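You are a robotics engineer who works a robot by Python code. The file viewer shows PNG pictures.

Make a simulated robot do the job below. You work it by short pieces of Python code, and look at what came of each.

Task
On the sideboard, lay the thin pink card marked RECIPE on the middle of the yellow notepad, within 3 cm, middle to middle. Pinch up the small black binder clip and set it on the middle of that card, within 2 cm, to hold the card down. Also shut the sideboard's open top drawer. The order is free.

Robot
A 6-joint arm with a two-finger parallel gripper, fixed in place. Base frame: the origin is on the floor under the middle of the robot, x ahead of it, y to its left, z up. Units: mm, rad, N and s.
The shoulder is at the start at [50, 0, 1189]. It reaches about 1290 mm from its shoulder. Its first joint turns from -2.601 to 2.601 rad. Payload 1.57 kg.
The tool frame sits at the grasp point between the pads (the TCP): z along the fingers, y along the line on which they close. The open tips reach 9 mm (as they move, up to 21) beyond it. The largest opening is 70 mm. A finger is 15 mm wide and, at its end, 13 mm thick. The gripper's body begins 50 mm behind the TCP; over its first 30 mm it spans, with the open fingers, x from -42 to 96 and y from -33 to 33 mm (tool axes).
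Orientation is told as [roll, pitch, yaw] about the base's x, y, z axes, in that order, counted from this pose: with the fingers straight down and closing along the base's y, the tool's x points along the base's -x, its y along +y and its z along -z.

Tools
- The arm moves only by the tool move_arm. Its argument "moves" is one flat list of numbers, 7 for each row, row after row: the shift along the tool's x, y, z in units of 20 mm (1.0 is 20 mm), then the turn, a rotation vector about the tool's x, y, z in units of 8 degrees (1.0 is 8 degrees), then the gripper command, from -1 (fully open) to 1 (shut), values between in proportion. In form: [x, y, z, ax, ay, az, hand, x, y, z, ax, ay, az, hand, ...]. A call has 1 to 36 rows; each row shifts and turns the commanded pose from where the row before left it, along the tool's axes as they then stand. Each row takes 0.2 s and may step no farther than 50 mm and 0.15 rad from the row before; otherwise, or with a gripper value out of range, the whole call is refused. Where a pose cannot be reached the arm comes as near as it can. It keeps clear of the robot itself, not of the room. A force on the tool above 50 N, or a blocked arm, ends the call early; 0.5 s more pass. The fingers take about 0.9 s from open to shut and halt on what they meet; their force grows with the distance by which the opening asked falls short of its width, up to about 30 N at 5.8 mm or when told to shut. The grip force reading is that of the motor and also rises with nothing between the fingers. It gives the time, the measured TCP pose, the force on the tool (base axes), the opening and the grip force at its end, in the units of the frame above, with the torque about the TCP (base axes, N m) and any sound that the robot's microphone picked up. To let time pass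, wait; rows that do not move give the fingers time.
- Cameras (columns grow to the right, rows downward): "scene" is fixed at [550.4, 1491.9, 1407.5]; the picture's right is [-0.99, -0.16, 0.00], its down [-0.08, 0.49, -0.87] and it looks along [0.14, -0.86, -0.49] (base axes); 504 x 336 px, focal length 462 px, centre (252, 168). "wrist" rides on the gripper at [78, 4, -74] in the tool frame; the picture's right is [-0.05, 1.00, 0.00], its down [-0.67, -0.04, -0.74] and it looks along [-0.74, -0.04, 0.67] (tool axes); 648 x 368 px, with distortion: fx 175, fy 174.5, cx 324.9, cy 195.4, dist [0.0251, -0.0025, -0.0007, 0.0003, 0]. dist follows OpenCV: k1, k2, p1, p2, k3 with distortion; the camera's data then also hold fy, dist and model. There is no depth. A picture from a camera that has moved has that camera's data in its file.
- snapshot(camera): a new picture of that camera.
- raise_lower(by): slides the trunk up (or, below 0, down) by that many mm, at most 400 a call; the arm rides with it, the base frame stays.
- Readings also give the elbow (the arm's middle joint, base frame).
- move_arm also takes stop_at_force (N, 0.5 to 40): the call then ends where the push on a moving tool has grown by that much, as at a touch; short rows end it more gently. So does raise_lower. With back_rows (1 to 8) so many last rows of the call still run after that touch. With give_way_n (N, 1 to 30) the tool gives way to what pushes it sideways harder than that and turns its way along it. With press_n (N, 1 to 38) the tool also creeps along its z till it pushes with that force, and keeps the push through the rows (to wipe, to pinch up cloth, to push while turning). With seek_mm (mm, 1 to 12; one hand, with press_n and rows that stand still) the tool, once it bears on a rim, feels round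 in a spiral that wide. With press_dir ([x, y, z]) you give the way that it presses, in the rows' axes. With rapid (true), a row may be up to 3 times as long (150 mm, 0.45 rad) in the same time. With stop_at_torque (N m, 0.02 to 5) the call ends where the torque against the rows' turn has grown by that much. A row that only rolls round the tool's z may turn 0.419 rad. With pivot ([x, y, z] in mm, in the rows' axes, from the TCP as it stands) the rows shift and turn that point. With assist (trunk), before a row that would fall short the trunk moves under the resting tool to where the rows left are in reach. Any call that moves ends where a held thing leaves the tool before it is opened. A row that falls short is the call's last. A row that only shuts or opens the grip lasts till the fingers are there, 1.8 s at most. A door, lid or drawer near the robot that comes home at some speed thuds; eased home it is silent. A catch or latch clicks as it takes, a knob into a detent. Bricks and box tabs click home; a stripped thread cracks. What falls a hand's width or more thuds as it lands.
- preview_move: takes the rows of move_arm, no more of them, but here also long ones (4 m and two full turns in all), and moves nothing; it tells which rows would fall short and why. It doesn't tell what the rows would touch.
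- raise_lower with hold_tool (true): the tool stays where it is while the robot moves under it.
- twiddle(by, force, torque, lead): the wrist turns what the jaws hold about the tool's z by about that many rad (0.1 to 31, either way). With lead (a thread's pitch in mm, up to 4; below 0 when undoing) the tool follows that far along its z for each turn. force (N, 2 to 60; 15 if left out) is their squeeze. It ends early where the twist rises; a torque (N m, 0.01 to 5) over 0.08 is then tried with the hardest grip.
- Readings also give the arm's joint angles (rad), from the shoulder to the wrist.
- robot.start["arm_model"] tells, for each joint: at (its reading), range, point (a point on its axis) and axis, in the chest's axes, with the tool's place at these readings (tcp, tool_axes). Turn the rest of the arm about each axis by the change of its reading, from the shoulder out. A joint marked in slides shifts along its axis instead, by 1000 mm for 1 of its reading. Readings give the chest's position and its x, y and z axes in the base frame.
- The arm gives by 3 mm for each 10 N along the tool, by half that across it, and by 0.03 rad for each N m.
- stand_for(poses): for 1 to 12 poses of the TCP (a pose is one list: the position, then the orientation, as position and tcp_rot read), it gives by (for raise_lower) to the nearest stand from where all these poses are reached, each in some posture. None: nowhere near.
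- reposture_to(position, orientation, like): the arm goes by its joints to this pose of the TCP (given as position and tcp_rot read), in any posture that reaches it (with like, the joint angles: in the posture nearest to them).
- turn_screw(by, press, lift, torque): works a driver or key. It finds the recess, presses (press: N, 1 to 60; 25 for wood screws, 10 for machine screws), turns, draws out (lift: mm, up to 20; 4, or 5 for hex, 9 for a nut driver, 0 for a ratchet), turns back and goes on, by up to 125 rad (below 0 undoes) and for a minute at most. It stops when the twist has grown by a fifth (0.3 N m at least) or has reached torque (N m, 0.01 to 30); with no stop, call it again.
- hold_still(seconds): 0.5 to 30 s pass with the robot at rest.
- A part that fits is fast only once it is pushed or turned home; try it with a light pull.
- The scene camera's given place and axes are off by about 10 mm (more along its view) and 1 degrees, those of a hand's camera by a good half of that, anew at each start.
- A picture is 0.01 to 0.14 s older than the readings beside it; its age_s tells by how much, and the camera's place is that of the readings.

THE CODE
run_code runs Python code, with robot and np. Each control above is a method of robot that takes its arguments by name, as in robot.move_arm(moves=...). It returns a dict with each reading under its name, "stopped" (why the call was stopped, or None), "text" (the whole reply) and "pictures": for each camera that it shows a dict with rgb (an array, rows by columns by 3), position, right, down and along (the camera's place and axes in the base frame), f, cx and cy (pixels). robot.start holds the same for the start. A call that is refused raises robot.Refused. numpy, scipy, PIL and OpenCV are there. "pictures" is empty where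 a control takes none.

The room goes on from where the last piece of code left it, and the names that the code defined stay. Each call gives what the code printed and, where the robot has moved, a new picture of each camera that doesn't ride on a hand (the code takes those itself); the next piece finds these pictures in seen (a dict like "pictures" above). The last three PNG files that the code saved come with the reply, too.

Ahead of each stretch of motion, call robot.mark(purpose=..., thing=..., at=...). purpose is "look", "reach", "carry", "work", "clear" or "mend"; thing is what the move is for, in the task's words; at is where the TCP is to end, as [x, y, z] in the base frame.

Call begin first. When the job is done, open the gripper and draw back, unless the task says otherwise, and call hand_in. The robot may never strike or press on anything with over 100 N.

Request:
begin()

```text
The code runs in /workdir/runs/start0.
time_s: 0.0
position: [642.2, 441.5, 1001.5]
tcp_rot: [0.002, 0.001, -0.001]
force: [-0.8, 0.6, -0.4]
moment: [0.04, 0.02, 0.05]
opening: 69.6
grasp_force: 0.0
joint angles: [-0.639, 0.0, 0.113, 0.145, 0.0, -1.571, 0.639]
elbow: [565.0, 379.7, 1191.5]
trunk travel left (down, up): [-684.0, 286.0]
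chest position: [0.2, -0.6, 1188.4]
chest axes: [[1.0, 0.0, -0.0001], [0.0, 1.0, -0.0001], [0.0001, 0.0001, 1.0]]
at 0 s; pictures: scene
```

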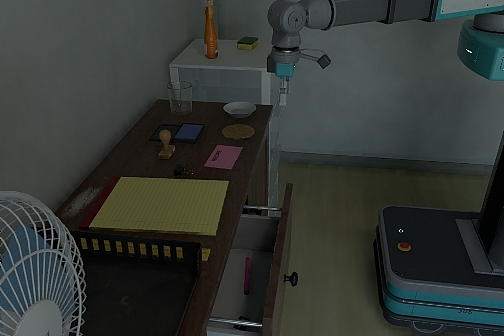

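```python
from PIL import Image
import cv2
print({k:v for k,v in robot.start.items() if k not in('pictures',)})
s=robot.snapshot(camera="scene"); w=robot.snapshot(camera="wrist")
S=s['pictures']['scene']; W=w['pictures']['wrist']
for P in (S,W): print({k:v for k,v in P.items() if k!='rgb'})
def save(P,name,sc=3,crop=None,g=0.65):
    im=P['rgb'] if isinstance(P,dict) else P
    im=np.array(im)
    if crop: im=im[crop[1]:crop[3],crop[0]:crop[2]]
    im=(255*(im/255.)**g).astype(np.uint8)
    Image.fromarray(cv2.resize(im,None,fx=sc,fy=sc,interpolation=cv2.INTER_CUBIC)).save(name)
save(S,'s.png');save(W,'w.png',2.5)
```

```text
{'stopped': None, 'text': 'time_s: 0.0\nposition: [642.2, 441.5, 1001.5]\ntcp_rot: [0.002, 0.001, -0.001]\nforce: [-0.8, 0.6, -0.4]\nmoment: [0.04, 0.02, 0.05]\nopening: 69.6\ngrasp_force: 0.0\njoint angles: [-0.639, 0.0, 0.113, 0.145, 0.0, -1.571, 0.639]\nelbow: [565.0, 379.7, 1191.5]\ntrunk travel left (down, up): [-684.0, 286.0]\nchest position: [0.2, -0.6, 1188.4]\nchest axes: [[1.0, 0.0, -0.0001], [0.0, 1.0, -0.0001], [0.0001, 0.0001, 1.0]]', 'time_s': 0.0, 'position': [642.2, 441.5, 1001.5], 'tcp_rot': [0.002, 0.001, -0.001], 'force': [-0.8, 0.6, -0.4], 'moment': [0.04, 0.02, 0.05], 'opening': 69.6, 'grasp_force': 0.0, 'joint angles': [-0.639, 0.0, 0.113, 0.145, 0.0, -1.571, 0.639], 'elbow': [565.0, 379.7, 1191.5], 'trunk travel left (down, up)': [-684.0, 286.0], 'chest position': [0.2, -0.6, 1188.4], 'chest axes': [[1.0, 0.0, -0.0001], [0.0, 1.0, -0.0001], [0.0001, 0.0001, 1.0]], 'arm_model': {'at': [-0.63931, 0.0, 0.1138, 0.14434, 0.0, -1.5708, 0.63931], 'range': [[-2.56563, 2.56563], [0.0, 0.0], [0.0, 0.31416], [0.0, 0.31416], [-2.86234, 2.86234], [-2.00713, 2.00713], [-3.00197, 3.00197]], 'point': [[49.9, -0.1, -109.8], [49.9, -0.1, 0.2],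 [430.1, 282.6, 0.2], [562.0, 380.6, 0.2], [562.0, 380.6, 0.2], [642.2, 440.3, 0.2], [642.2, 440.3, -64.8]], 'axis': [[0.0001, 0.0001, -1.0], [0.0, 0.0, 0.0], [0.8026, 0.5966, 0.0001], [0.8026, 0.5966, 0.0001], [0.8026, 0.5966, 0.0001], [0.5966, -0.8025, 0.0], [0.0001, 0.0001, -1.0]], 'slides': [False, False, True, True, False, False, False], 'tcp': [642.3, 440.3, -185.9], 'tool_axes': [[-1.0, 0.0, -0.0001], [0.0, 1.0, 0.0001], [0.0001, 0.0001, -1.0]]}}
{'position': array([ 550.4, 1491.9, 1407.5]), 'right': array([-0.9873, -0.1588,  0.    ]), 'down': array([-0.0783,  0.4869, -0.8699]), 'along': array([ 0.1382, -0.8589, -0.4932]), 'f': 461.6, 'cx': 252.0, 'cy': 168.0, 'age_s': 0.1}
{'position': array([ 563.7,  444.8, 1077. ]), 'right': array([ 5.230e-02,  9.986e-01, -5.000e-04]), 'down': array([ 0.6666, -0.0346,  0.7447]), 'along': array([ 0.7436, -0.0393, -0.6674]), 'f': 175.0, 'cx': 324.9, 'cy': 195.4, 'fy': 174.5, 'dist': array([ 0.0251, -0.0025, -0.0007,  0.0003,  0.    ]), 'model': 'radial', 'age_s': 0.018}
at 0 s; pictures: s.png, w.png
```

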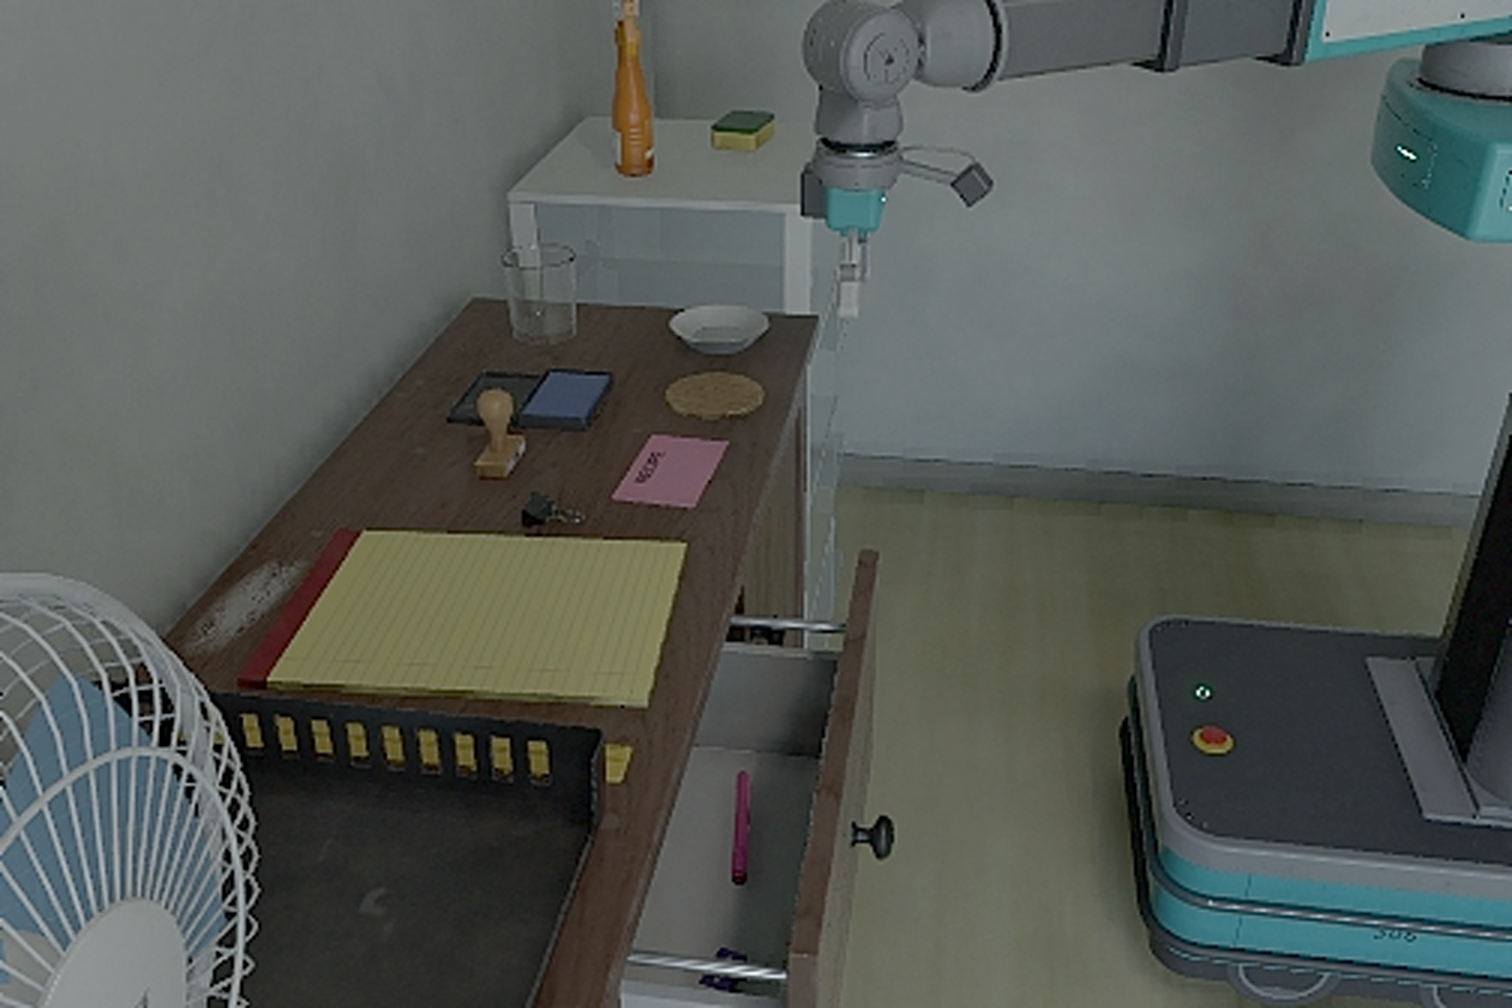

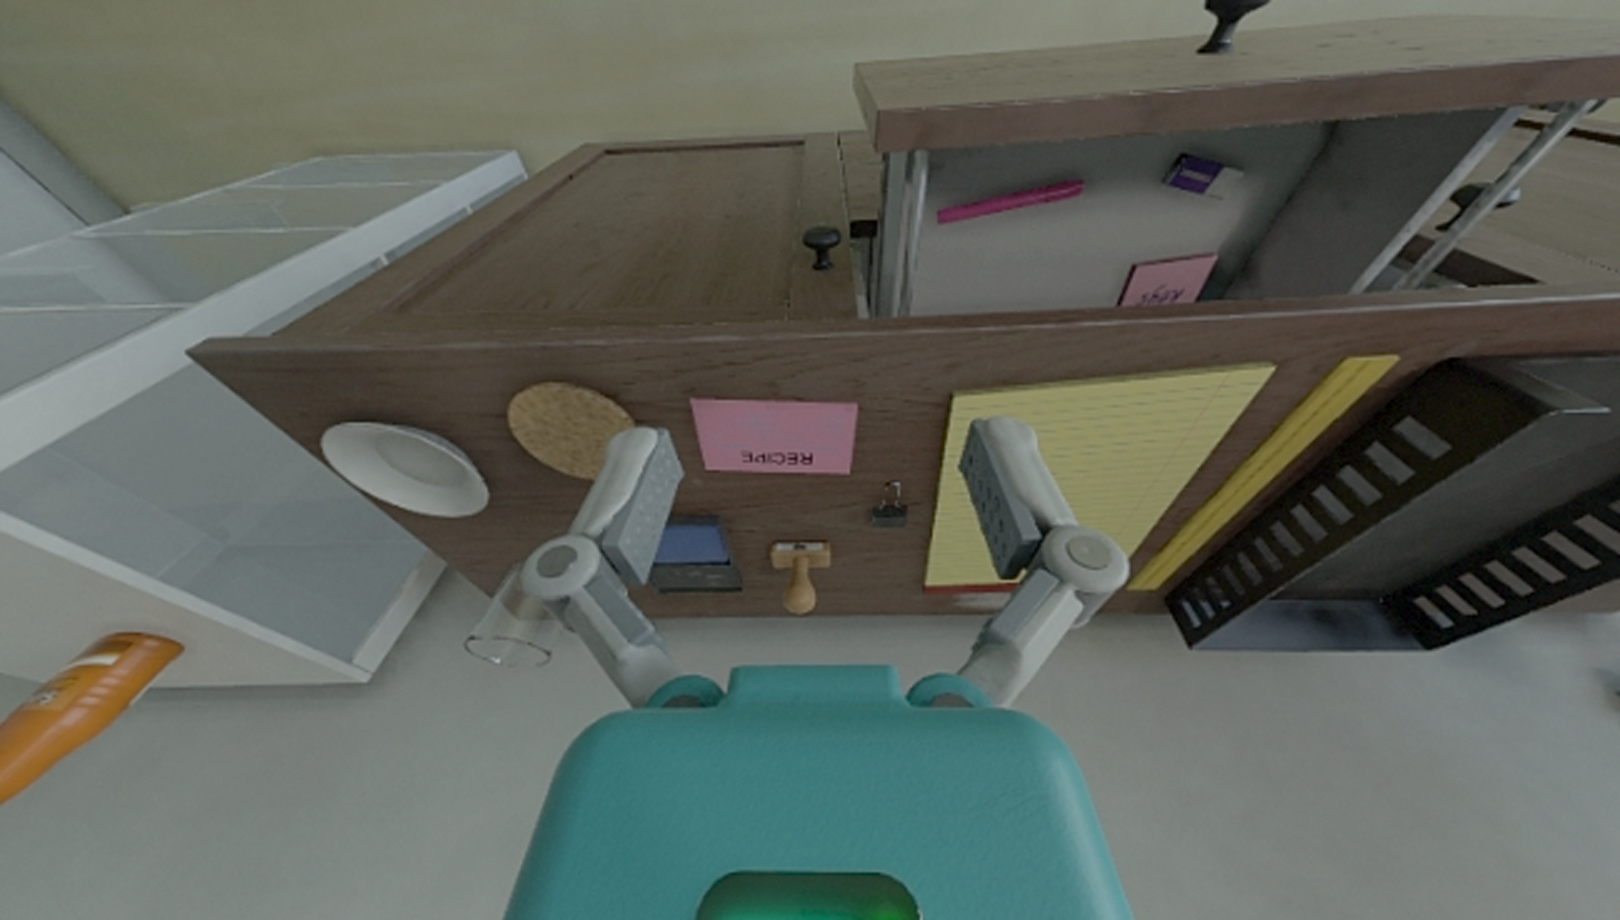

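```python
save(S,'a.png',9,(150,125,290,215));save(W,'b.png',8,(260,110,410,240));save(S,'c.png',6,(180,160,320,336))
def ray(P,u,v):
    if 'dist' in P:
        K=np.array([[P['f'],0,P['cx']],[0,P['fy'],P['cy']],[0,0,1]])
        x,y=cv2.undistortPointsIter(np.array([[[u,v]]],float),K,np.array(P['dist']),None,None,(3,100,1e-9))[0,0]
    else: x,y=(u-P['cx'])/P['f'],(v-P['cy'])/P['f']
    d=x*np.array(P['right'])+y*np.array(P['down'])+np.array(P['along'])
    return np.array(P['position'],float),d/np.linalg.norm(d)
def tri(*rs):
    A=np.zeros((3,3));b=np.zeros(3)
    for o,d in rs:
        M=np.eye(3)-np.outer(d,d);A+=M;b+=M@o
    p=np.linalg.solve(A,b)
    return p.round(1),[round(float(np.linalg.norm(np.cross(p-o,d))),1) for o,d in rs]
def onz(P,u,v,z):
    o,d=ray(P,u,v);return (o+d*(z-o[2])/d[2]).round(1)
def proj(P,p):
    q=np.array(p,float)-P['position'];c=np.array([q@P['right'],q@P['down'],q@P['along']])
    K=np.array([[P['f'],0,P['cx']],[0,P.get('fy',P['f']),P['cy']],[0,0,1]])
    return cv2.projectPoints(c[None],np.zeros(3),np.zeros(3),K,np.array(P.get('dist',np.zeros(5))))[0][0,0]
pairs={'card near -y':((729,441),(692,399)),'card near +y':((696,507),(858,403)),'card far +y':((612,498),(851,474)),'card far -y':((653,434),(706,470)),
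'pad near -y':((686,544),(953,394)),'pad near +y':((647,701),(1275,365)),'top corner':((818,316),(188,352)),'drawer top -y outer':((878,551),(877,112)),'drawer top -y inner':((861,550),(877,152)),'clip':((535,510),(889,514)),'pad far -y':((340,529),(924,591))}
for k,(a,b) in pairs.items():
    print(k,tri(ray(S,a[0]/3,a[1]/3),ray(W,b[0]/2.5,b[1]/2.5)))
```

```text
card near -y (array([758.6, 344.9, 812.7]), [3.0, 3.0])
card near +y (array([767.2, 468.1, 811.2]), [1.0, 1.0])
card far +y (array([843.5, 464. , 811.2]), [0.7, 0.7])
card far -y (array([834.8, 336.9, 810.4]), [2.2, 2.2])
pad near -y (array([761.3, 536.2, 814.4]), [1.7, 1.7])
pad near +y (array([747.7, 744.8, 814.7]), [0.5, 0.5])
top corner (array([712.1,  15.6, 809. ]), [5.9, 5.9])
drawer top -y outer (array([606.8, 475. , 786.6]), [1.3, 1.3])
drawer top -y inner (array([622. , 475.9, 786.8]), [0.6, 0.6])
clip (array([901.3, 501.1, 813.5]), [2.1, 2.1])
pad far -y (array([1055.5,  555.8,  812.7]), [1.1, 1.1])
at 0 s; pictures: a.png, b.png, c.png
```

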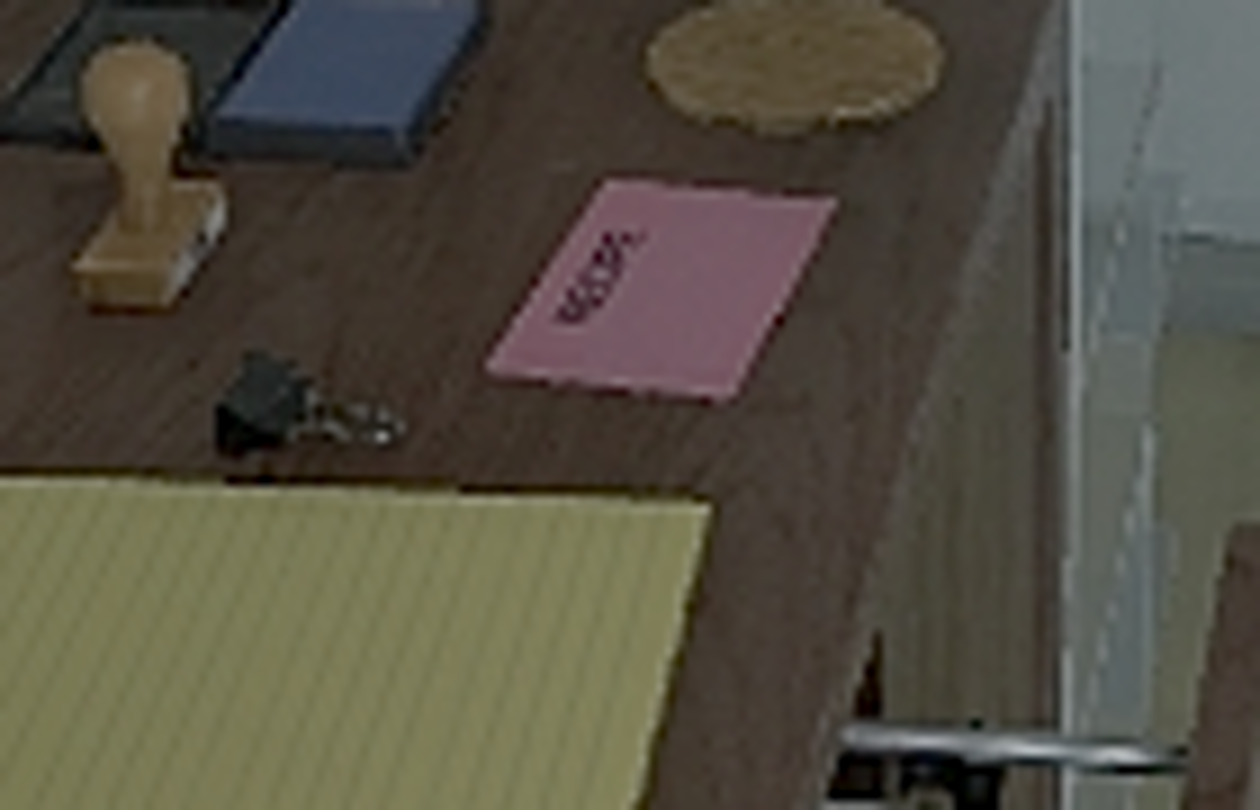

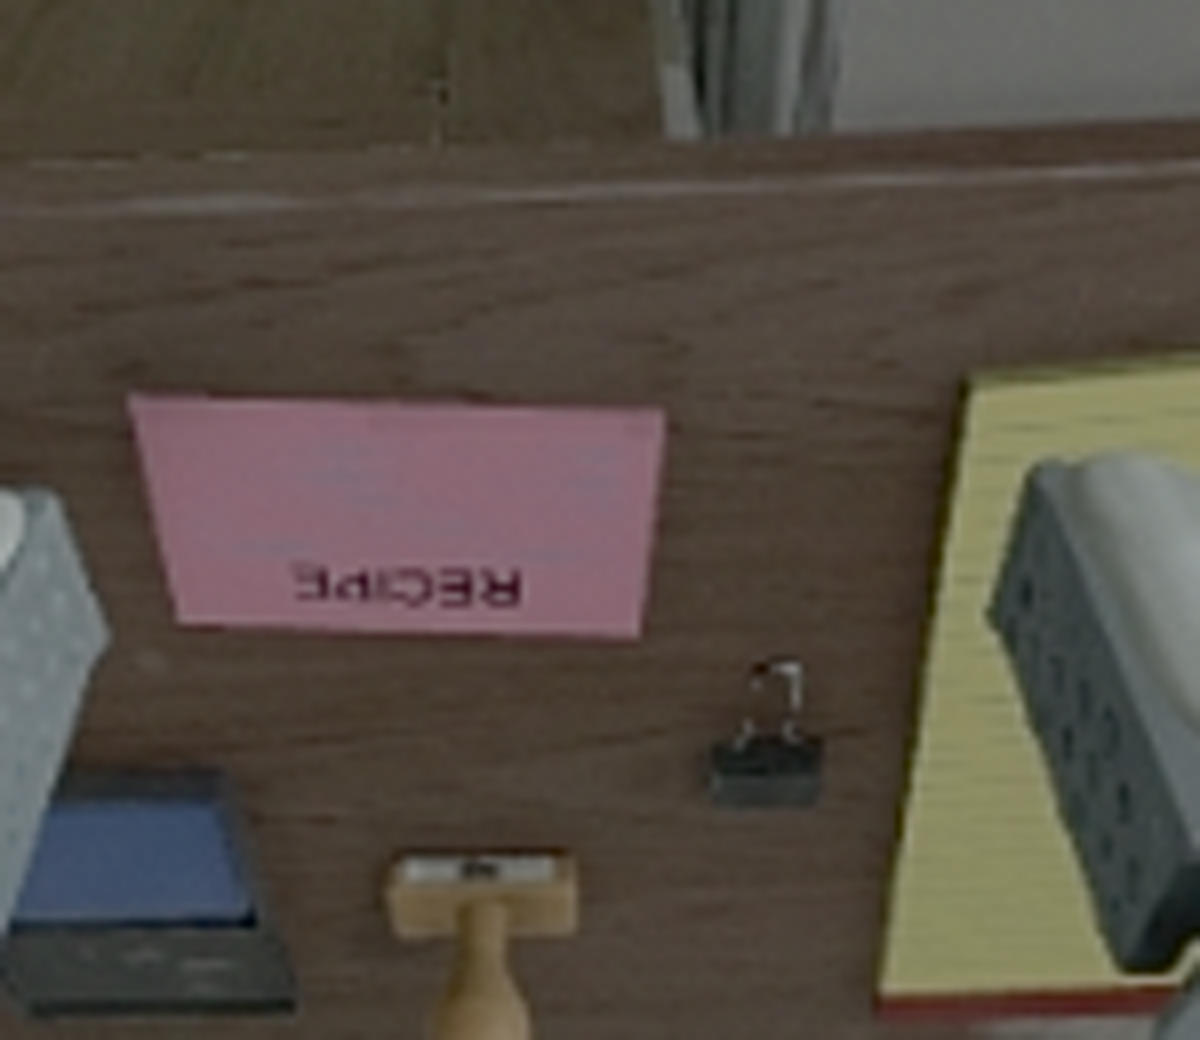

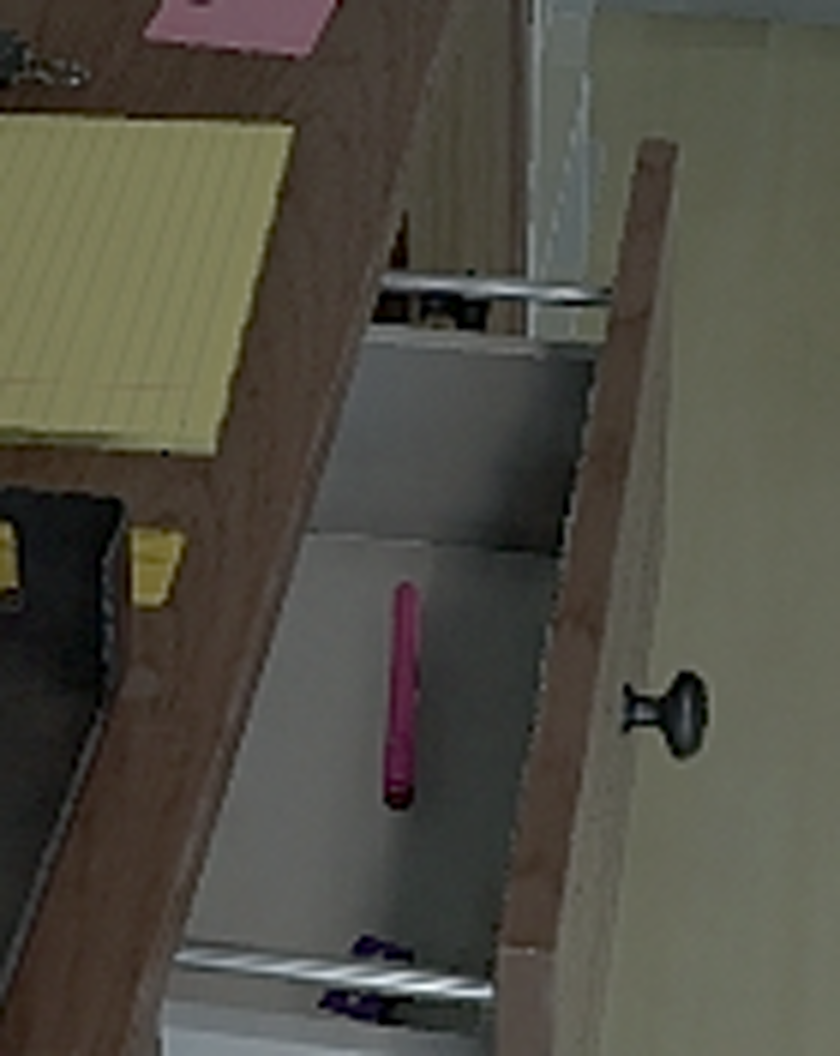

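```python
from scipy.spatial.transform import Rotation as Rot, Slerp
from scipy.interpolate import CubicSpline, PchipInterpolator
R0=np.diag([-1.,1,-1])
def Rof(rpy): return Rot.from_euler('xyz',rpy).as_matrix()@R0
def rpyof(R): return Rot.from_matrix(R@R0.T).as_euler('xyz')
def Rz(d): return Rot.from_euler('z',d,degrees=True).as_matrix()
def Ry(d): return Rot.from_euler('y',d,degrees=True).as_matrix()
def Rx(d): return Rot.from_euler('x',d,degrees=True).as_matrix()
def ori(tilt=0,yaw=0,roll=0): return Rz(yaw)@Ry(-tilt)@R0@Rz(roll)
def gof(o): return float(np.clip(1-2*o/70,-1,1))
def rows_from(p,R,poses):
    out=[]
    for q,Q,g in poses:
        out+=list(R.T@(np.array(q)-p)/20)+list(np.degrees(Rot.from_matrix(R.T@Q).as_rotvec())/8)+[g]
        p,R=np.array(q,float),Q
    return [float(x) for x in out]
print('knob',tri(ray(S,180+690/6,160+714/6),ray(W,1236/2.5,0/2.5)))
print('knob base',tri(ray(S,180+626/6,160+708/6),ray(W,1216/2.5,48/2.5)))
print('table edge W',[onz(W,260+u/8,110+v/8,811) for u,v in [(0,212),(200,204),(600,190),(1000,177),(1190,169)]], onz(W,188/2.5,352/2.5,811),onz(W,1500/2.5,303/2.5,811))
print('table edge S',[onz(S,180+u/6,160+v/6,811) for u,v in [(450,10),(370,275),(300,520),(180,900)]])
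print('drawer outer top S',[onz(S,180+u/6,160+v/6,787) for u,v in [(677,143),(556,950),(641,141),(503,948)]])
print('drawer outer top W',[onz(W,u/2.5,v/2.5,787) for u,v in [(877,112),(1200,88),(1600,56)]])
print('door',tri(ray(W,822/2.5,238/2.5),ray(S,180+450/6,160+300/6)))
p=np.array(robot.start['position']);R=Rof(robot.start['tcp_rot'])
poses=[([560,640,800],ori(55),1),([560,650,755],ori(60),1),([710,650,755],ori(60),1),([660,600,860],ori(40),1),([810,405,830],ori(0),0),([735,405,830],ori(0),0),([660,405,850],ori(60,0,-60),0),([690,405,811],ori(90,0,-90),0),([690,405,880],ori(80,0,-90),0),([870,650,880],ori(40,0,-90),0)]
print(ori(90,0,-90).round(2))
print(robot.preview_move(moves=rows_from(p,R,poses))['text'])
```

```text
knob (array([582. , 699.9, 672.4]), [2.9, 2.9])
knob base (array([604.1, 700.9, 672.7]), [0.9, 0.9])
table edge W [array([709., 330., 811.]), array([709.2, 371.4, 811. ]), array([710.2, 453.5, 811. ]), array([711.9, 534. , 811. ]), array([712.5, 571.5, 811. ])] [704.8  26.2 811. ] [715.3 848.9 811. ]
table edge S [array([715.1, 417.8, 811. ]), array([713. , 630.2, 811. ]), array([710.3, 777.4, 811. ]), array([710.3, 947.3, 811. ])]
drawer outer top S [array([607.6, 476.1, 787. ]), array([605.1, 926.6, 787. ]), array([622.9, 476.9, 787. ]), array([620.3, 928.3, 787. ])]
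drawer outer top W [array([605.4, 474.9, 787. ]), array([606.8, 629.7, 787. ]), array([608.7, 803.8, 787. ])]
door (array([705.3, 445.3, 671. ]), [5.4, 5.4])
[[-0. -0.  1.]
 [-1.  0.  0.]
 [-0. -1. -0.]]
would fall short: row 1, 2, 3, 4, 5, 6, 7, 8, 9, 10 (row 1: the arm can't take that pose from this posture; short by 294.0 mm and 0.96 rad; no clear posture reaches the last pose from here; with assist the robot looks for a place from which the rows are in reach)
at 0 s; pictures: scene
```

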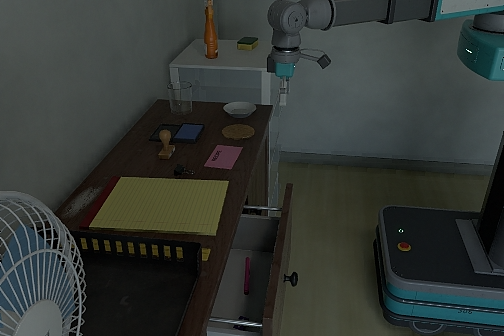

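```python
for d in [(0,0,-10),(0,0,-30),(0,0,-50),(0,0,-80),(0,0,-120),(0,0,-200),(0,0,50),(0,0,100),(100,0,0),(-80,200,0)]:
    print(d,robot.preview_move(moves=rows_from(p,R,[(p+d,R,-1)]))['text'])
print(robot.preview_move(moves=rows_from(p,R,[(p+(0,0,-10*i),R,-1) for i in range(1,30)])))
print(robot.stand_for(poses=[list(q)+list(rpyof(Q)) for q,Q,g in poses]))
for q,Q,g in poses: print(q,robot.stand_for(poses=[list(q)+list(rpyof(Q))])['text'], (np.array(q)-186*Q[:,2]).round())
```

```text
(0, 0, -10) would fall short: row 1 (row 1: the arm can't take that pose from this posture; short by 10.0 mm and 0.0 rad; no clear posture reaches the last pose from here; with assist the robot looks for a place from which the rows are in reach)
(0, 0, -30) would fall short: row 1 (row 1: the arm can't take that pose from this posture; short by 30.0 mm and 0.0 rad; no clear posture reaches the last pose from here; with assist the robot looks for a place from which the rows are in reach)
(0, 0, -50) would fall short: row 1 (row 1: the arm can't take that pose from this posture; short by 50.0 mm and 0.0 rad; the last pose is in reach with the trunk moved by -50.0 mm; with assist the robot looks for a place from which the rows are in reach)
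(0, 0, -80) would fall short: row 1 (row 1: the arm can't take that pose from this posture; short by 80.0 mm and 0.0 rad; no clear posture reaches the last pose from here; with assist the robot looks for a place from which the rows are in reach)
(0, 0, -120) would fall short: row 1 (row 1: the arm can't take that pose from this posture; short by 120.0 mm and 0.0 rad; no clear posture reaches the last pose from here; with assist the robot looks for a place from which the rows are in reach)
(0, 0, -200) would fall short: row 1 (row 1: the arm can't take that pose from this posture; short by 200.0 mm and 0.0 rad; the last pose is in reach with the trunk moved by -200.0 mm; with assist the robot looks for a place from which the rows are in reach)
(0, 0, 50) would fall short: row 1 (row 1: the arm can't take that pose from this posture; short by 50.0 mm and 0.0 rad; the last pose is in reach with the trunk moved by 50.0 mm; with assist the robot looks for a place from which the rows are in reach)
(0, 0, 100) would fall short: row 1 (row 1: the arm can't take that pose from this posture; short by 100.0 mm and 0.0 rad; the last pose is in reach with the trunk moved by 100.0 mm; with assist the robot looks for a place from which the rows are in reach)
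(100, 0, 0) every row is in reach
(-80, 200, 0) every row is in reach
{'stopped': None, 'text': "would fall short: row 1, 2, 3, 4, 5, 6, 7, 8, 9, 10, 11, 12, 13, 14, 15, 16, 17, 18, 19, 20, 21, 22, 23, 24, 25, 26, 27, 28, 29 (row 1: the arm can't take that pose from this posture; short by 10.0 mm and 0.0 rad; no clear posture reaches the last pose from here; with assist the robot looks for a place from which the rows are in reach)", 'would fall short': "row 1, 2, 3, 4, 5, 6, 7, 8, 9, 10, 11, 12, 13, 14, 15, 16, 17, 18, 19, 20, 21, 22, 23, 24, 25, 26, 27, 28, 29 (row 1: the arm can't take that pose from this posture; short by 10.0 mm and 0.0 rad; no clear posture reaches the last pose from here; with assist the robot looks for a place from which the rows are in reach)", 'pictures': {}}
{'stopped': None, 'text': 'by: None', 'by': None, 'pictures': {}}
[560, 640, 800] by: None [408. 640. 907.]
[560, 650, 755] by: None [399. 650. 848.]
[710, 650, 755] by: None [549. 650. 848.]
[660, 600, 860] by: None [ 540.  600. 1002.]
[810, 405, 830] by: None [ 810.  405. 1016.]
[735, 405, 830] by: None [ 735.  405. 1016.]
[660, 405, 850] by: None [499. 405. 943.]
[690, 405, 811] by: None [504. 405. 811.]
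[690, 405, 880] by: None [507. 405. 912.]
[870, 650, 880] by: None [ 750.  650. 1022.]
at 0 s; pictures: scene
```

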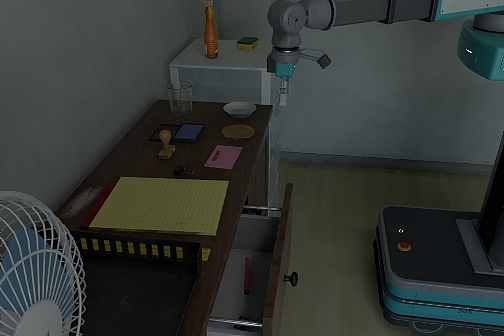

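```python
LW=186.1
last=robot.start
def show(r):
    global last
    last=r
    print(r['text']); return r
def cur():
    p=np.array(last['position'],float);R=Rof(last['tcp_rot']);return p,R,p-LW*R[:,2]
def plan(wps,step=32,rstep=0.11,nmin=3,start=None,ease=True):
    """wps: list of (wrist xy, R, opening); smooth path at constant wrist height"""
    if start is None: p,R,w=cur();o0=min(last['opening'],70)
    else: w,R,o0=start;w=np.array(w,float);p=w+LW*R[:,2]
    X=[w[:2]]+[np.array(a[0],float) for a in wps];Rs=[R]+[a[1] for a in wps];O=[o0]+[a[2] for a in wps]
    t=[0]
    for i in range(1,len(X)):
        dt=np.linalg.norm(np.r_[X[i]-X[i-1],0]+LW*(Rs[i][:,2]-Rs[i-1][:,2]))
        t.append(t[-1]+max(np.linalg.norm(X[i]-X[i-1])/step,dt/step,Rot.from_matrix(Rs[i-1].T@Rs[i]).magnitude()/rstep,1e-3))
    fx=PchipInterpolator(t,np.array(X))
    rv=np.array([Rot.from_matrix(R.T@Q).as_rotvec() for Q in Rs]);fr=PchipInterpolator(t,rv)
    n=max(nmin,int(np.ceil(t[-1]))+(2 if ease else 0))
    v=np.array([min(1,(i+1)/3,(n-i)/3) if ease else 1 for i in range(n)]);s=np.cumsum(v)/v.sum()*t[-1]
    poses=[]
    for x in s:
        Q=R@Rot.from_rotvec(fr(x)).as_matrix()
        k=min(np.searchsorted(t,x-1e-9),len(t)-1)
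        poses.append((np.r_[fx(x),w[2]]+LW*Q[:,2],Q,gof(O[k])))
    rows=rows_from(p,R,poses);a=np.array(rows).reshape(-1,7)
    print('rows',n,'max step',(np.linalg.norm(a[:,:3],axis=1).max()*20).round(1),np.radians(np.linalg.norm(a[:,3:6],axis=1).max()*8).round(3),'end',poses[-1][0].round(1))
    return rows,poses
rows,poses=plan([((398,670),ori(60),0)])
print(robot.preview_move(moves=rows)['text'])
for dz in (1,2,3,5): print(dz,robot.preview_move(moves=rows_from(p,R,[(p+(0,0,-dz),R,-1)]))['text'][:100])
```

```text
rows 13 max step 27.4 0.095 end [ 559.2  670.  1094.5]
every row is in reach
1 every row is in reach
2 every row is in reach
3 every row is in reach
5 would fall short: row 1 (row 1: the arm can't take that pose from this posture; short by 5.0 mm and
at 0 s; pictures: scene
```

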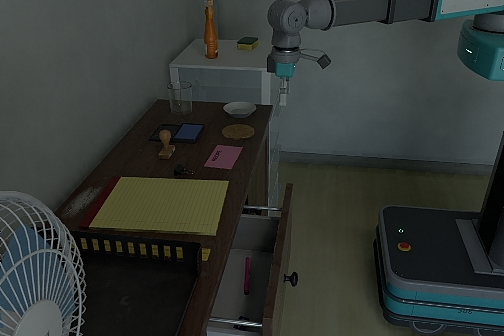

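```python
robot.mark(purpose="reach",thing="open top drawer",at=[559,670,755])
p,R,w=cur()
poses[-1]=(poses[-1][0]+(0,0,-8),)+poses[-1][1:]
r=show(robot.move_arm(moves=rows_from(p,R,poses)))
W1=robot.snapshot(camera="wrist")['pictures']['wrist'];W1['st']=r;W['st']=robot.start
save(W1,'w.png',2.5)
```

```text
time_s: 3.0
position: [563.8, 663.2, 1090.8]
tcp_rot: [-0.011, -1.014, 0.01]
force: [0.1, 0.5, 0.1]
moment: [-0.01, 0.01, 0.01]
opening: 0.0
grasp_force: 22.3
joint angles: [-1.08, 0.0, 0.122, 0.15, -0.96, -1.162, 1.293]
elbow: [357.4, 576.9, 1188.8]
out of reach, approached as far as the arm can: row 13 (row 13: the arm can't take that pose from this posture; short by 8.0 mm and 0.035 rad)
joints allow a turn about the tool's z of: [1.571, -4.189]
trunk travel left (down, up): [-684.0, 286.0]
chest position: [0.2, -0.6, 1188.6]
chest axes: [[1.0, 0.0, -0.0001], [0.0, 1.0, -0.0001], [0.0001, 0.0001, 1.0]]
at 3 s; pictures: scene, w.png
```

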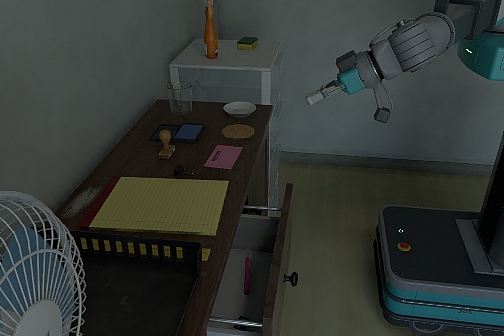

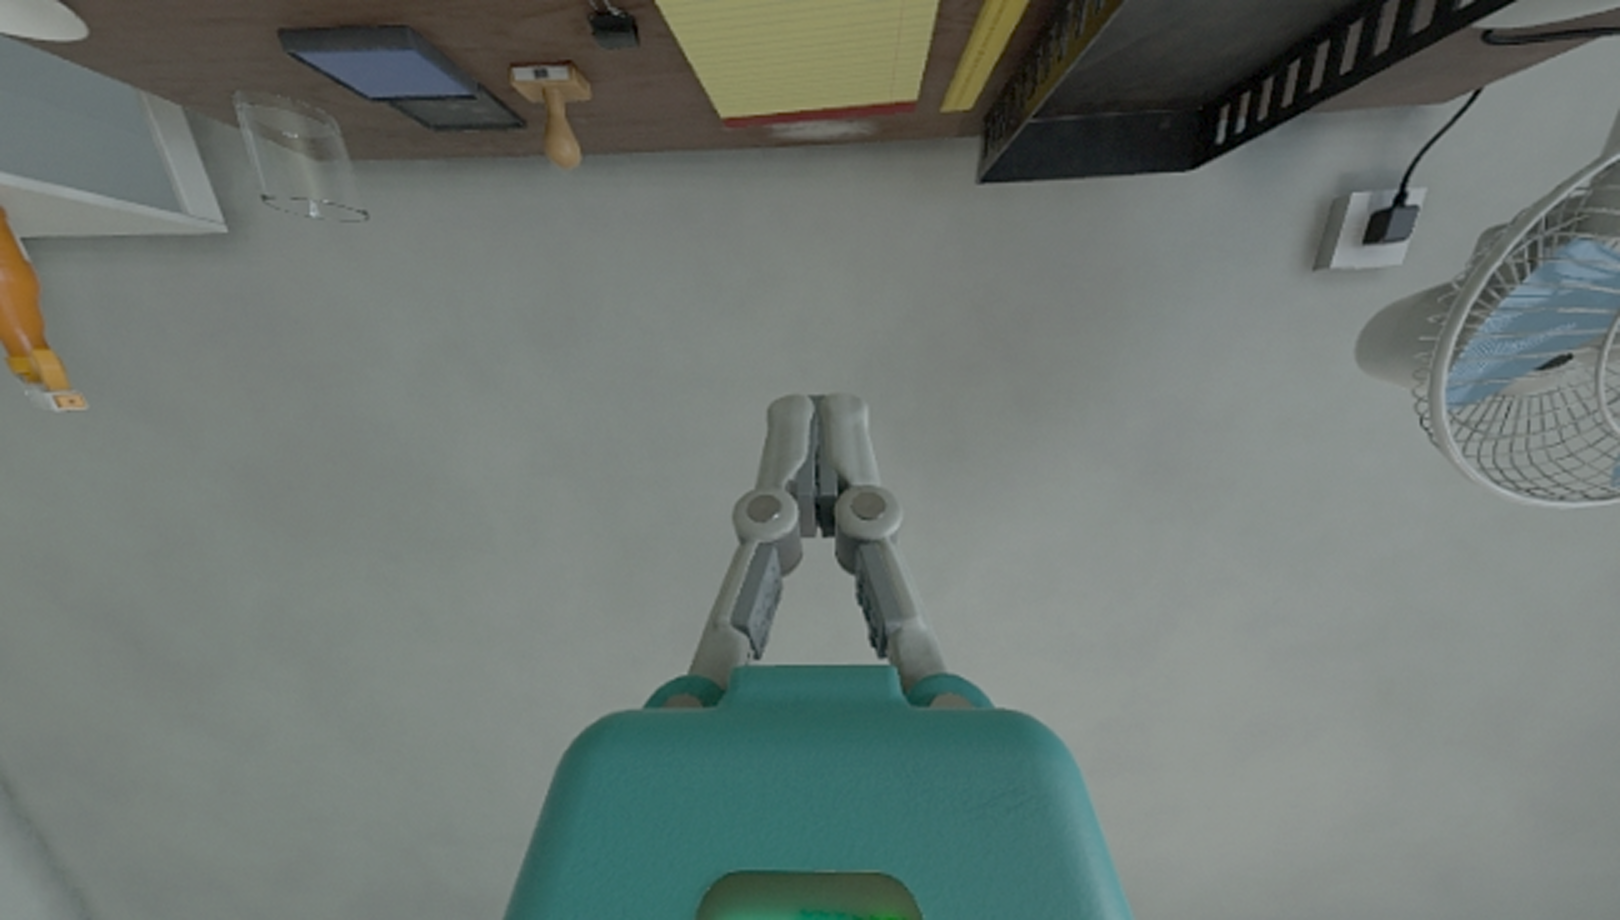

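```python
S1=seen['scene'];p,R,w=cur()
print(w)
print('tip proj',proj(S1,p+21*R[:,2]),'tcp',proj(S1,p))
p0=np.array(robot.start['position'])
print('start tips',proj(S,p0+(0,41,-9)),proj(S,p0+(0,-41,-9)))
save(S1,'a.png',10,(290,50,400,130));save(S,'b.png',10,(250,40,340,120))
print(tri(ray(W,924/2.5,591/2.5),ray(W1,724/2.5,127/2.5)), tri(ray(W,889/2.5,514/2.5),ray(W1,614/2.5,28/2.5)))
print(tri(ray(S,240/3,682/3),ray(W1,915/2.5,110/2.5)))
```

```text
[ 405.80692543  663.66717766 1189.14215847]
tip proj [304.99306299 104.46875445] tcp [314.81601631  99.51723083]
start tips [281.65347343 109.40007685] [285.05007051  97.01441524]
(array([1068.6,  558.9,  802.5]), [1.8, 1.8]) (array([914.2, 503.6, 798.7]), [1.7, 1.7])
(array([1035.4,  770.6,  813.2]), [2.1, 2.1])
at 3 s; pictures: a.png, b.png
```

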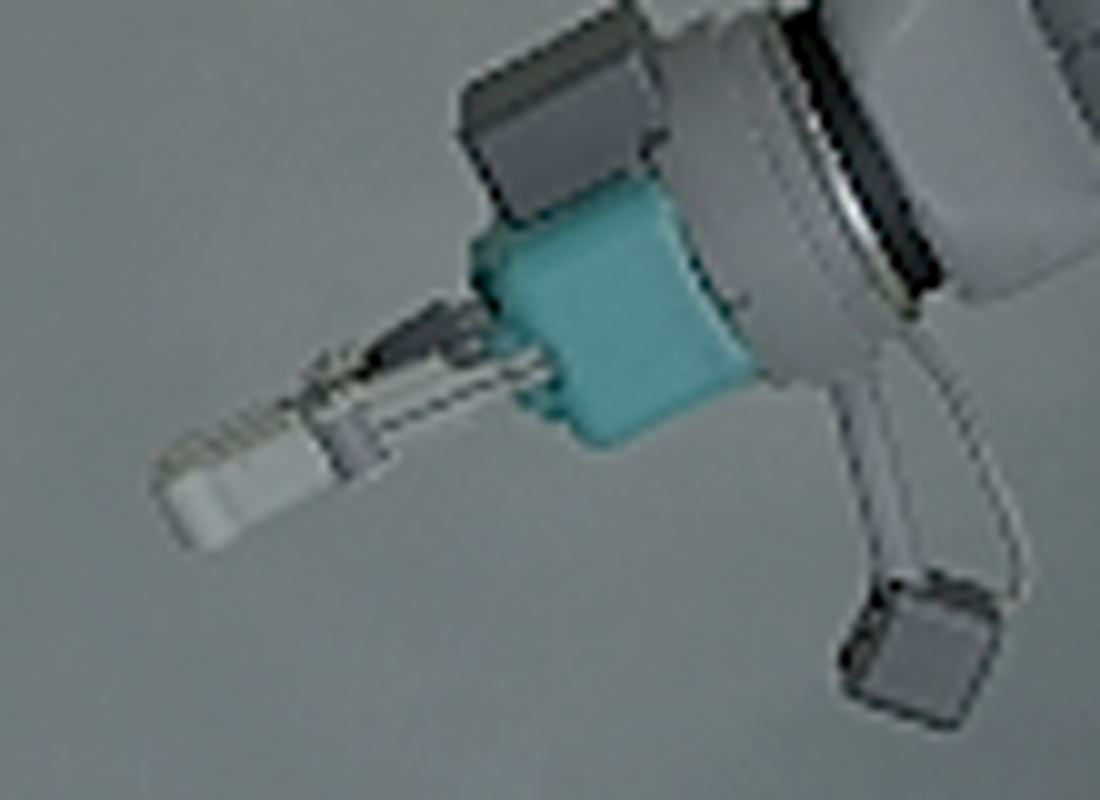

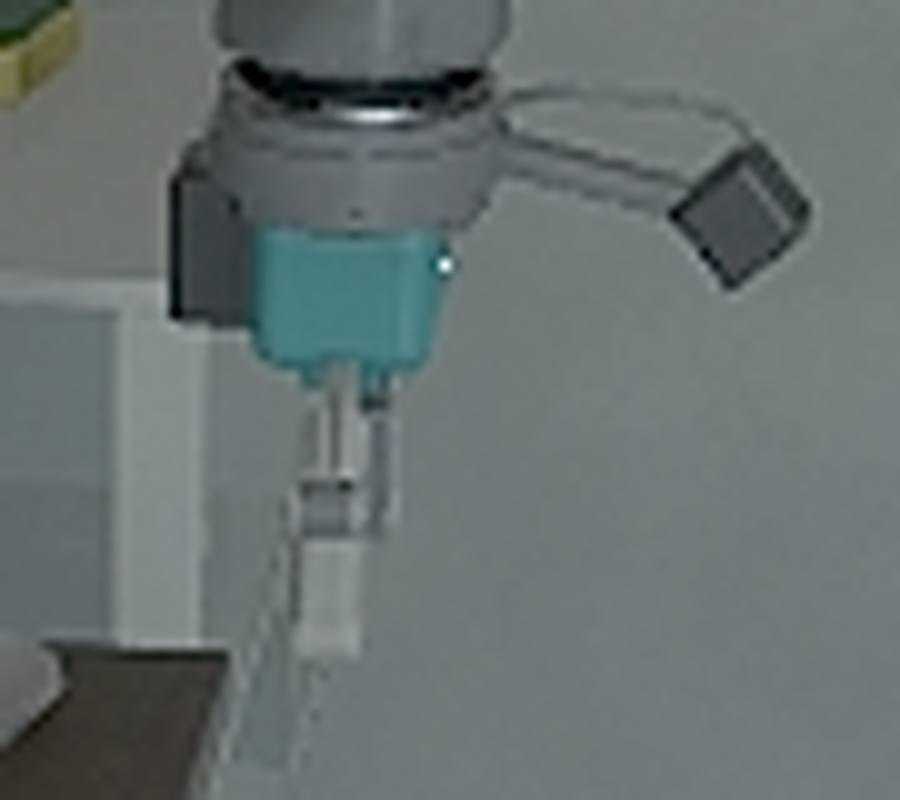

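```python
r=show(robot.raise_lower(by=-342))
def snap():
    P=robot.snapshot(camera="wrist")['pictures']['wrist'];P['st']=last
    Q=robot.snapshot(camera="scene")['pictures']['scene'];Q['st']=last
    return P,Q
W2,S2=snap();save(W2,'w.png',2.5);save(S2,'s.png',3)
```

```text
time_s: 7.3
position: [562.6, 662.5, 749.3]
tcp_rot: [-0.007, -1.017, 0.007]
force: [-0.7, 0.5, 0.0]
moment: [0.0, -0.03, -0.01]
opening: 0.0
grasp_force: 22.4
joint angles: [-1.08, 0.0, 0.122, 0.15, -0.963, -1.161, 1.295]
elbow: [357.9, 577.3, 846.0]
trunk travel left (down, up): [-342.0, 628.0]
chest position: [1.0, -0.6, 847.4]
chest axes: [[1.0, 0.0, 0.0], [0.0, 1.0, -0.0001], [0.0, 0.0001, 1.0]]
at 7 s; pictures: scene, w.png, s.png
```

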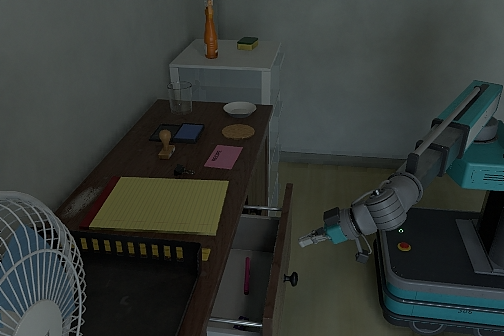

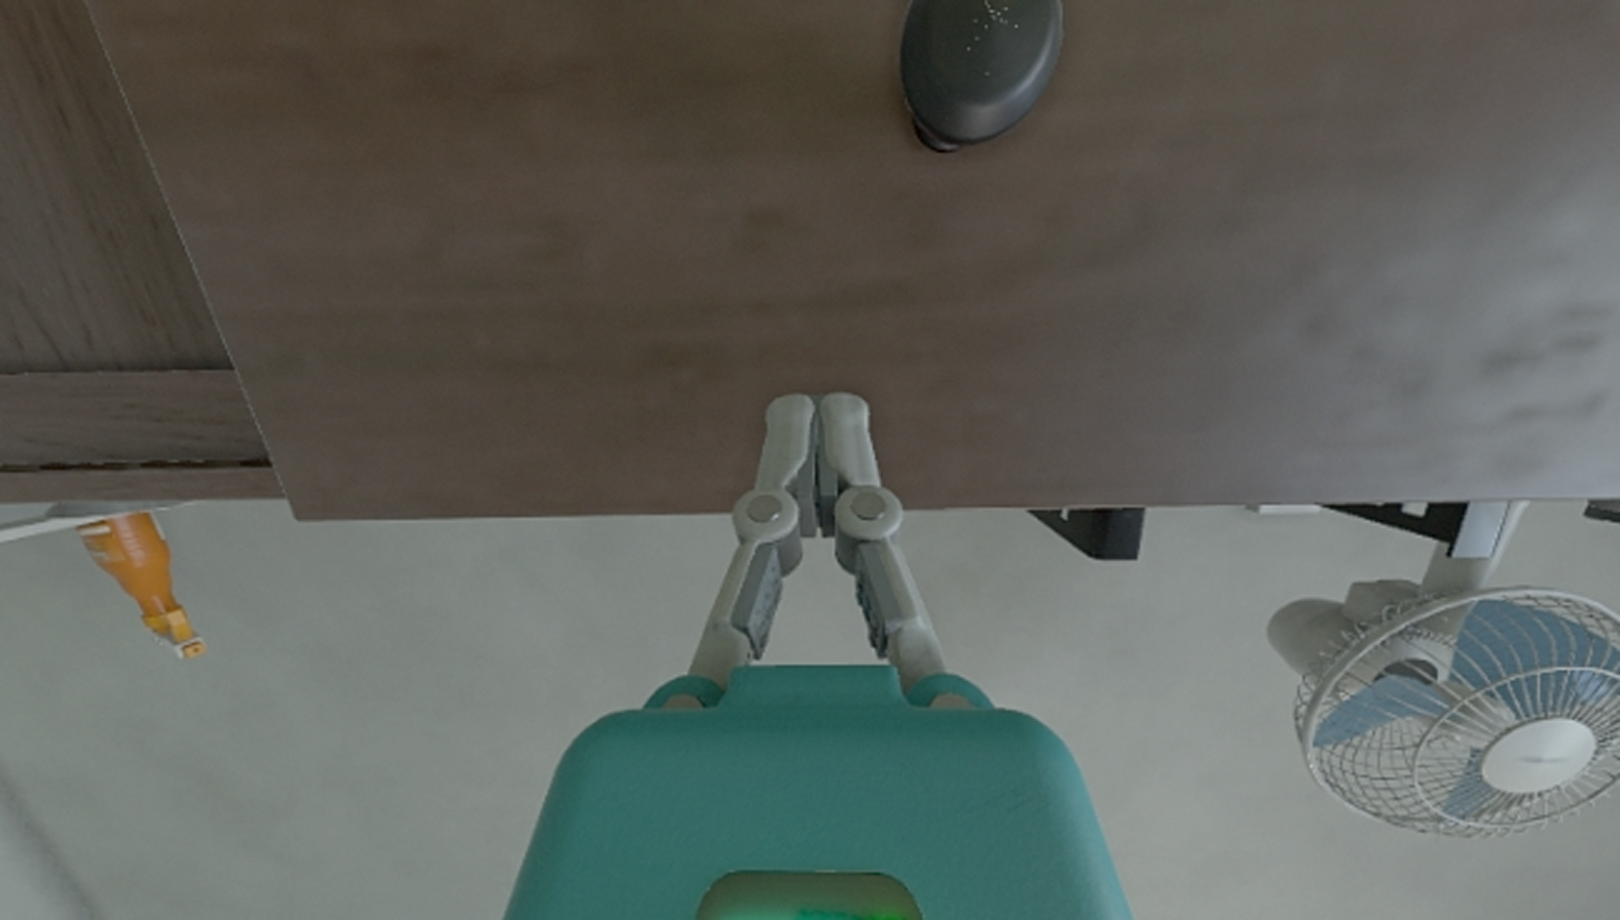

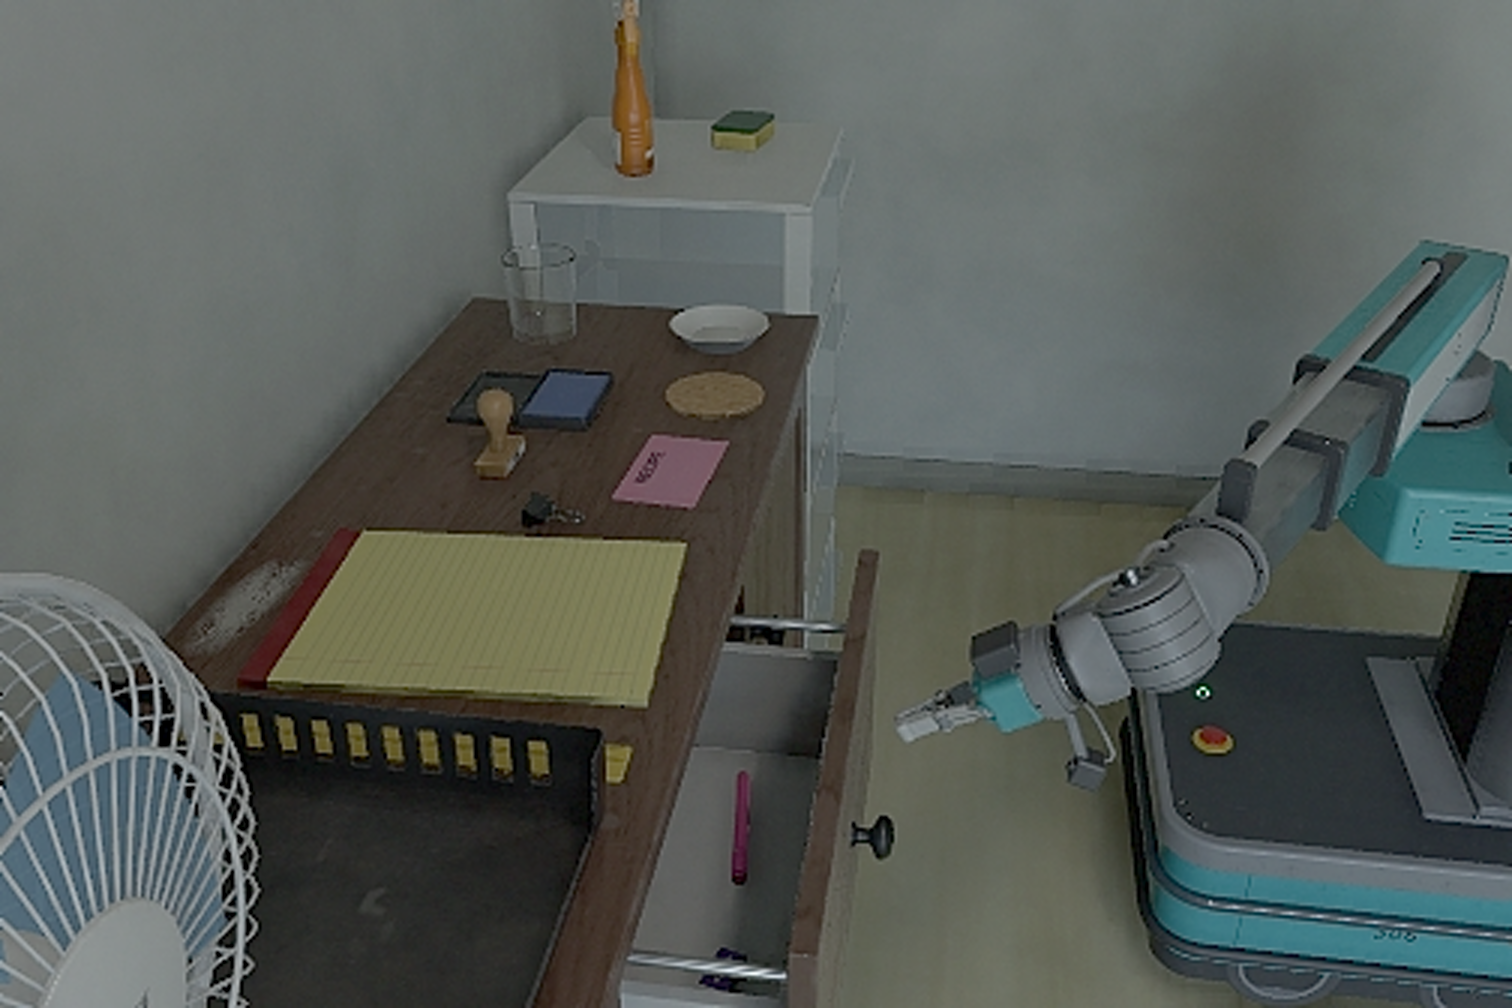

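```python
robot.mark(purpose="work",thing="open top drawer",at=[700,662,749])
p,R,w=cur()
poses=[(p+(5*i,0,0),R,1) for i in range(1,33)]
rows=rows_from(p,R,poses);print(robot.preview_move(moves=rows)['text'])
r=show(robot.move_arm(moves=rows,stop_at_force=16))
W3,S3=snap();save(W3,'w.png',2.5);save(S3,'s.png',3)
```

```text
every row is in reach
time_s: 14.3
position: [708.2, 662.9, 747.7]
tcp_rot: [-0.006, -1.013, 0.005]
force: [-3.9, -0.5, 0.1]
moment: [-0.01, 0.05, -0.06]
opening: 0.0
grasp_force: 24.3
joint angles: [-0.923, 0.0, 0.162, 0.188, -0.909, -1.037, 1.189]
elbow: [490.7, 581.8, 848.8]
joints allow a turn about the tool's z of: [1.745, -4.189]
trunk travel left (down, up): [-341.0, 629.0]
chest position: [1.0, -0.6, 847.3]
chest axes: [[1.0, 0.0, 0.0001], [0.0, 1.0, -0.0001], [-0.0001, 0.0001, 1.0]]
heard: click
stopped in row 32: the force on the tool changed by as much as was asked; the commanded pose now lies on the row's line, as far along as the tool got
at 14 s; pictures: scene, w.png, s.png
```

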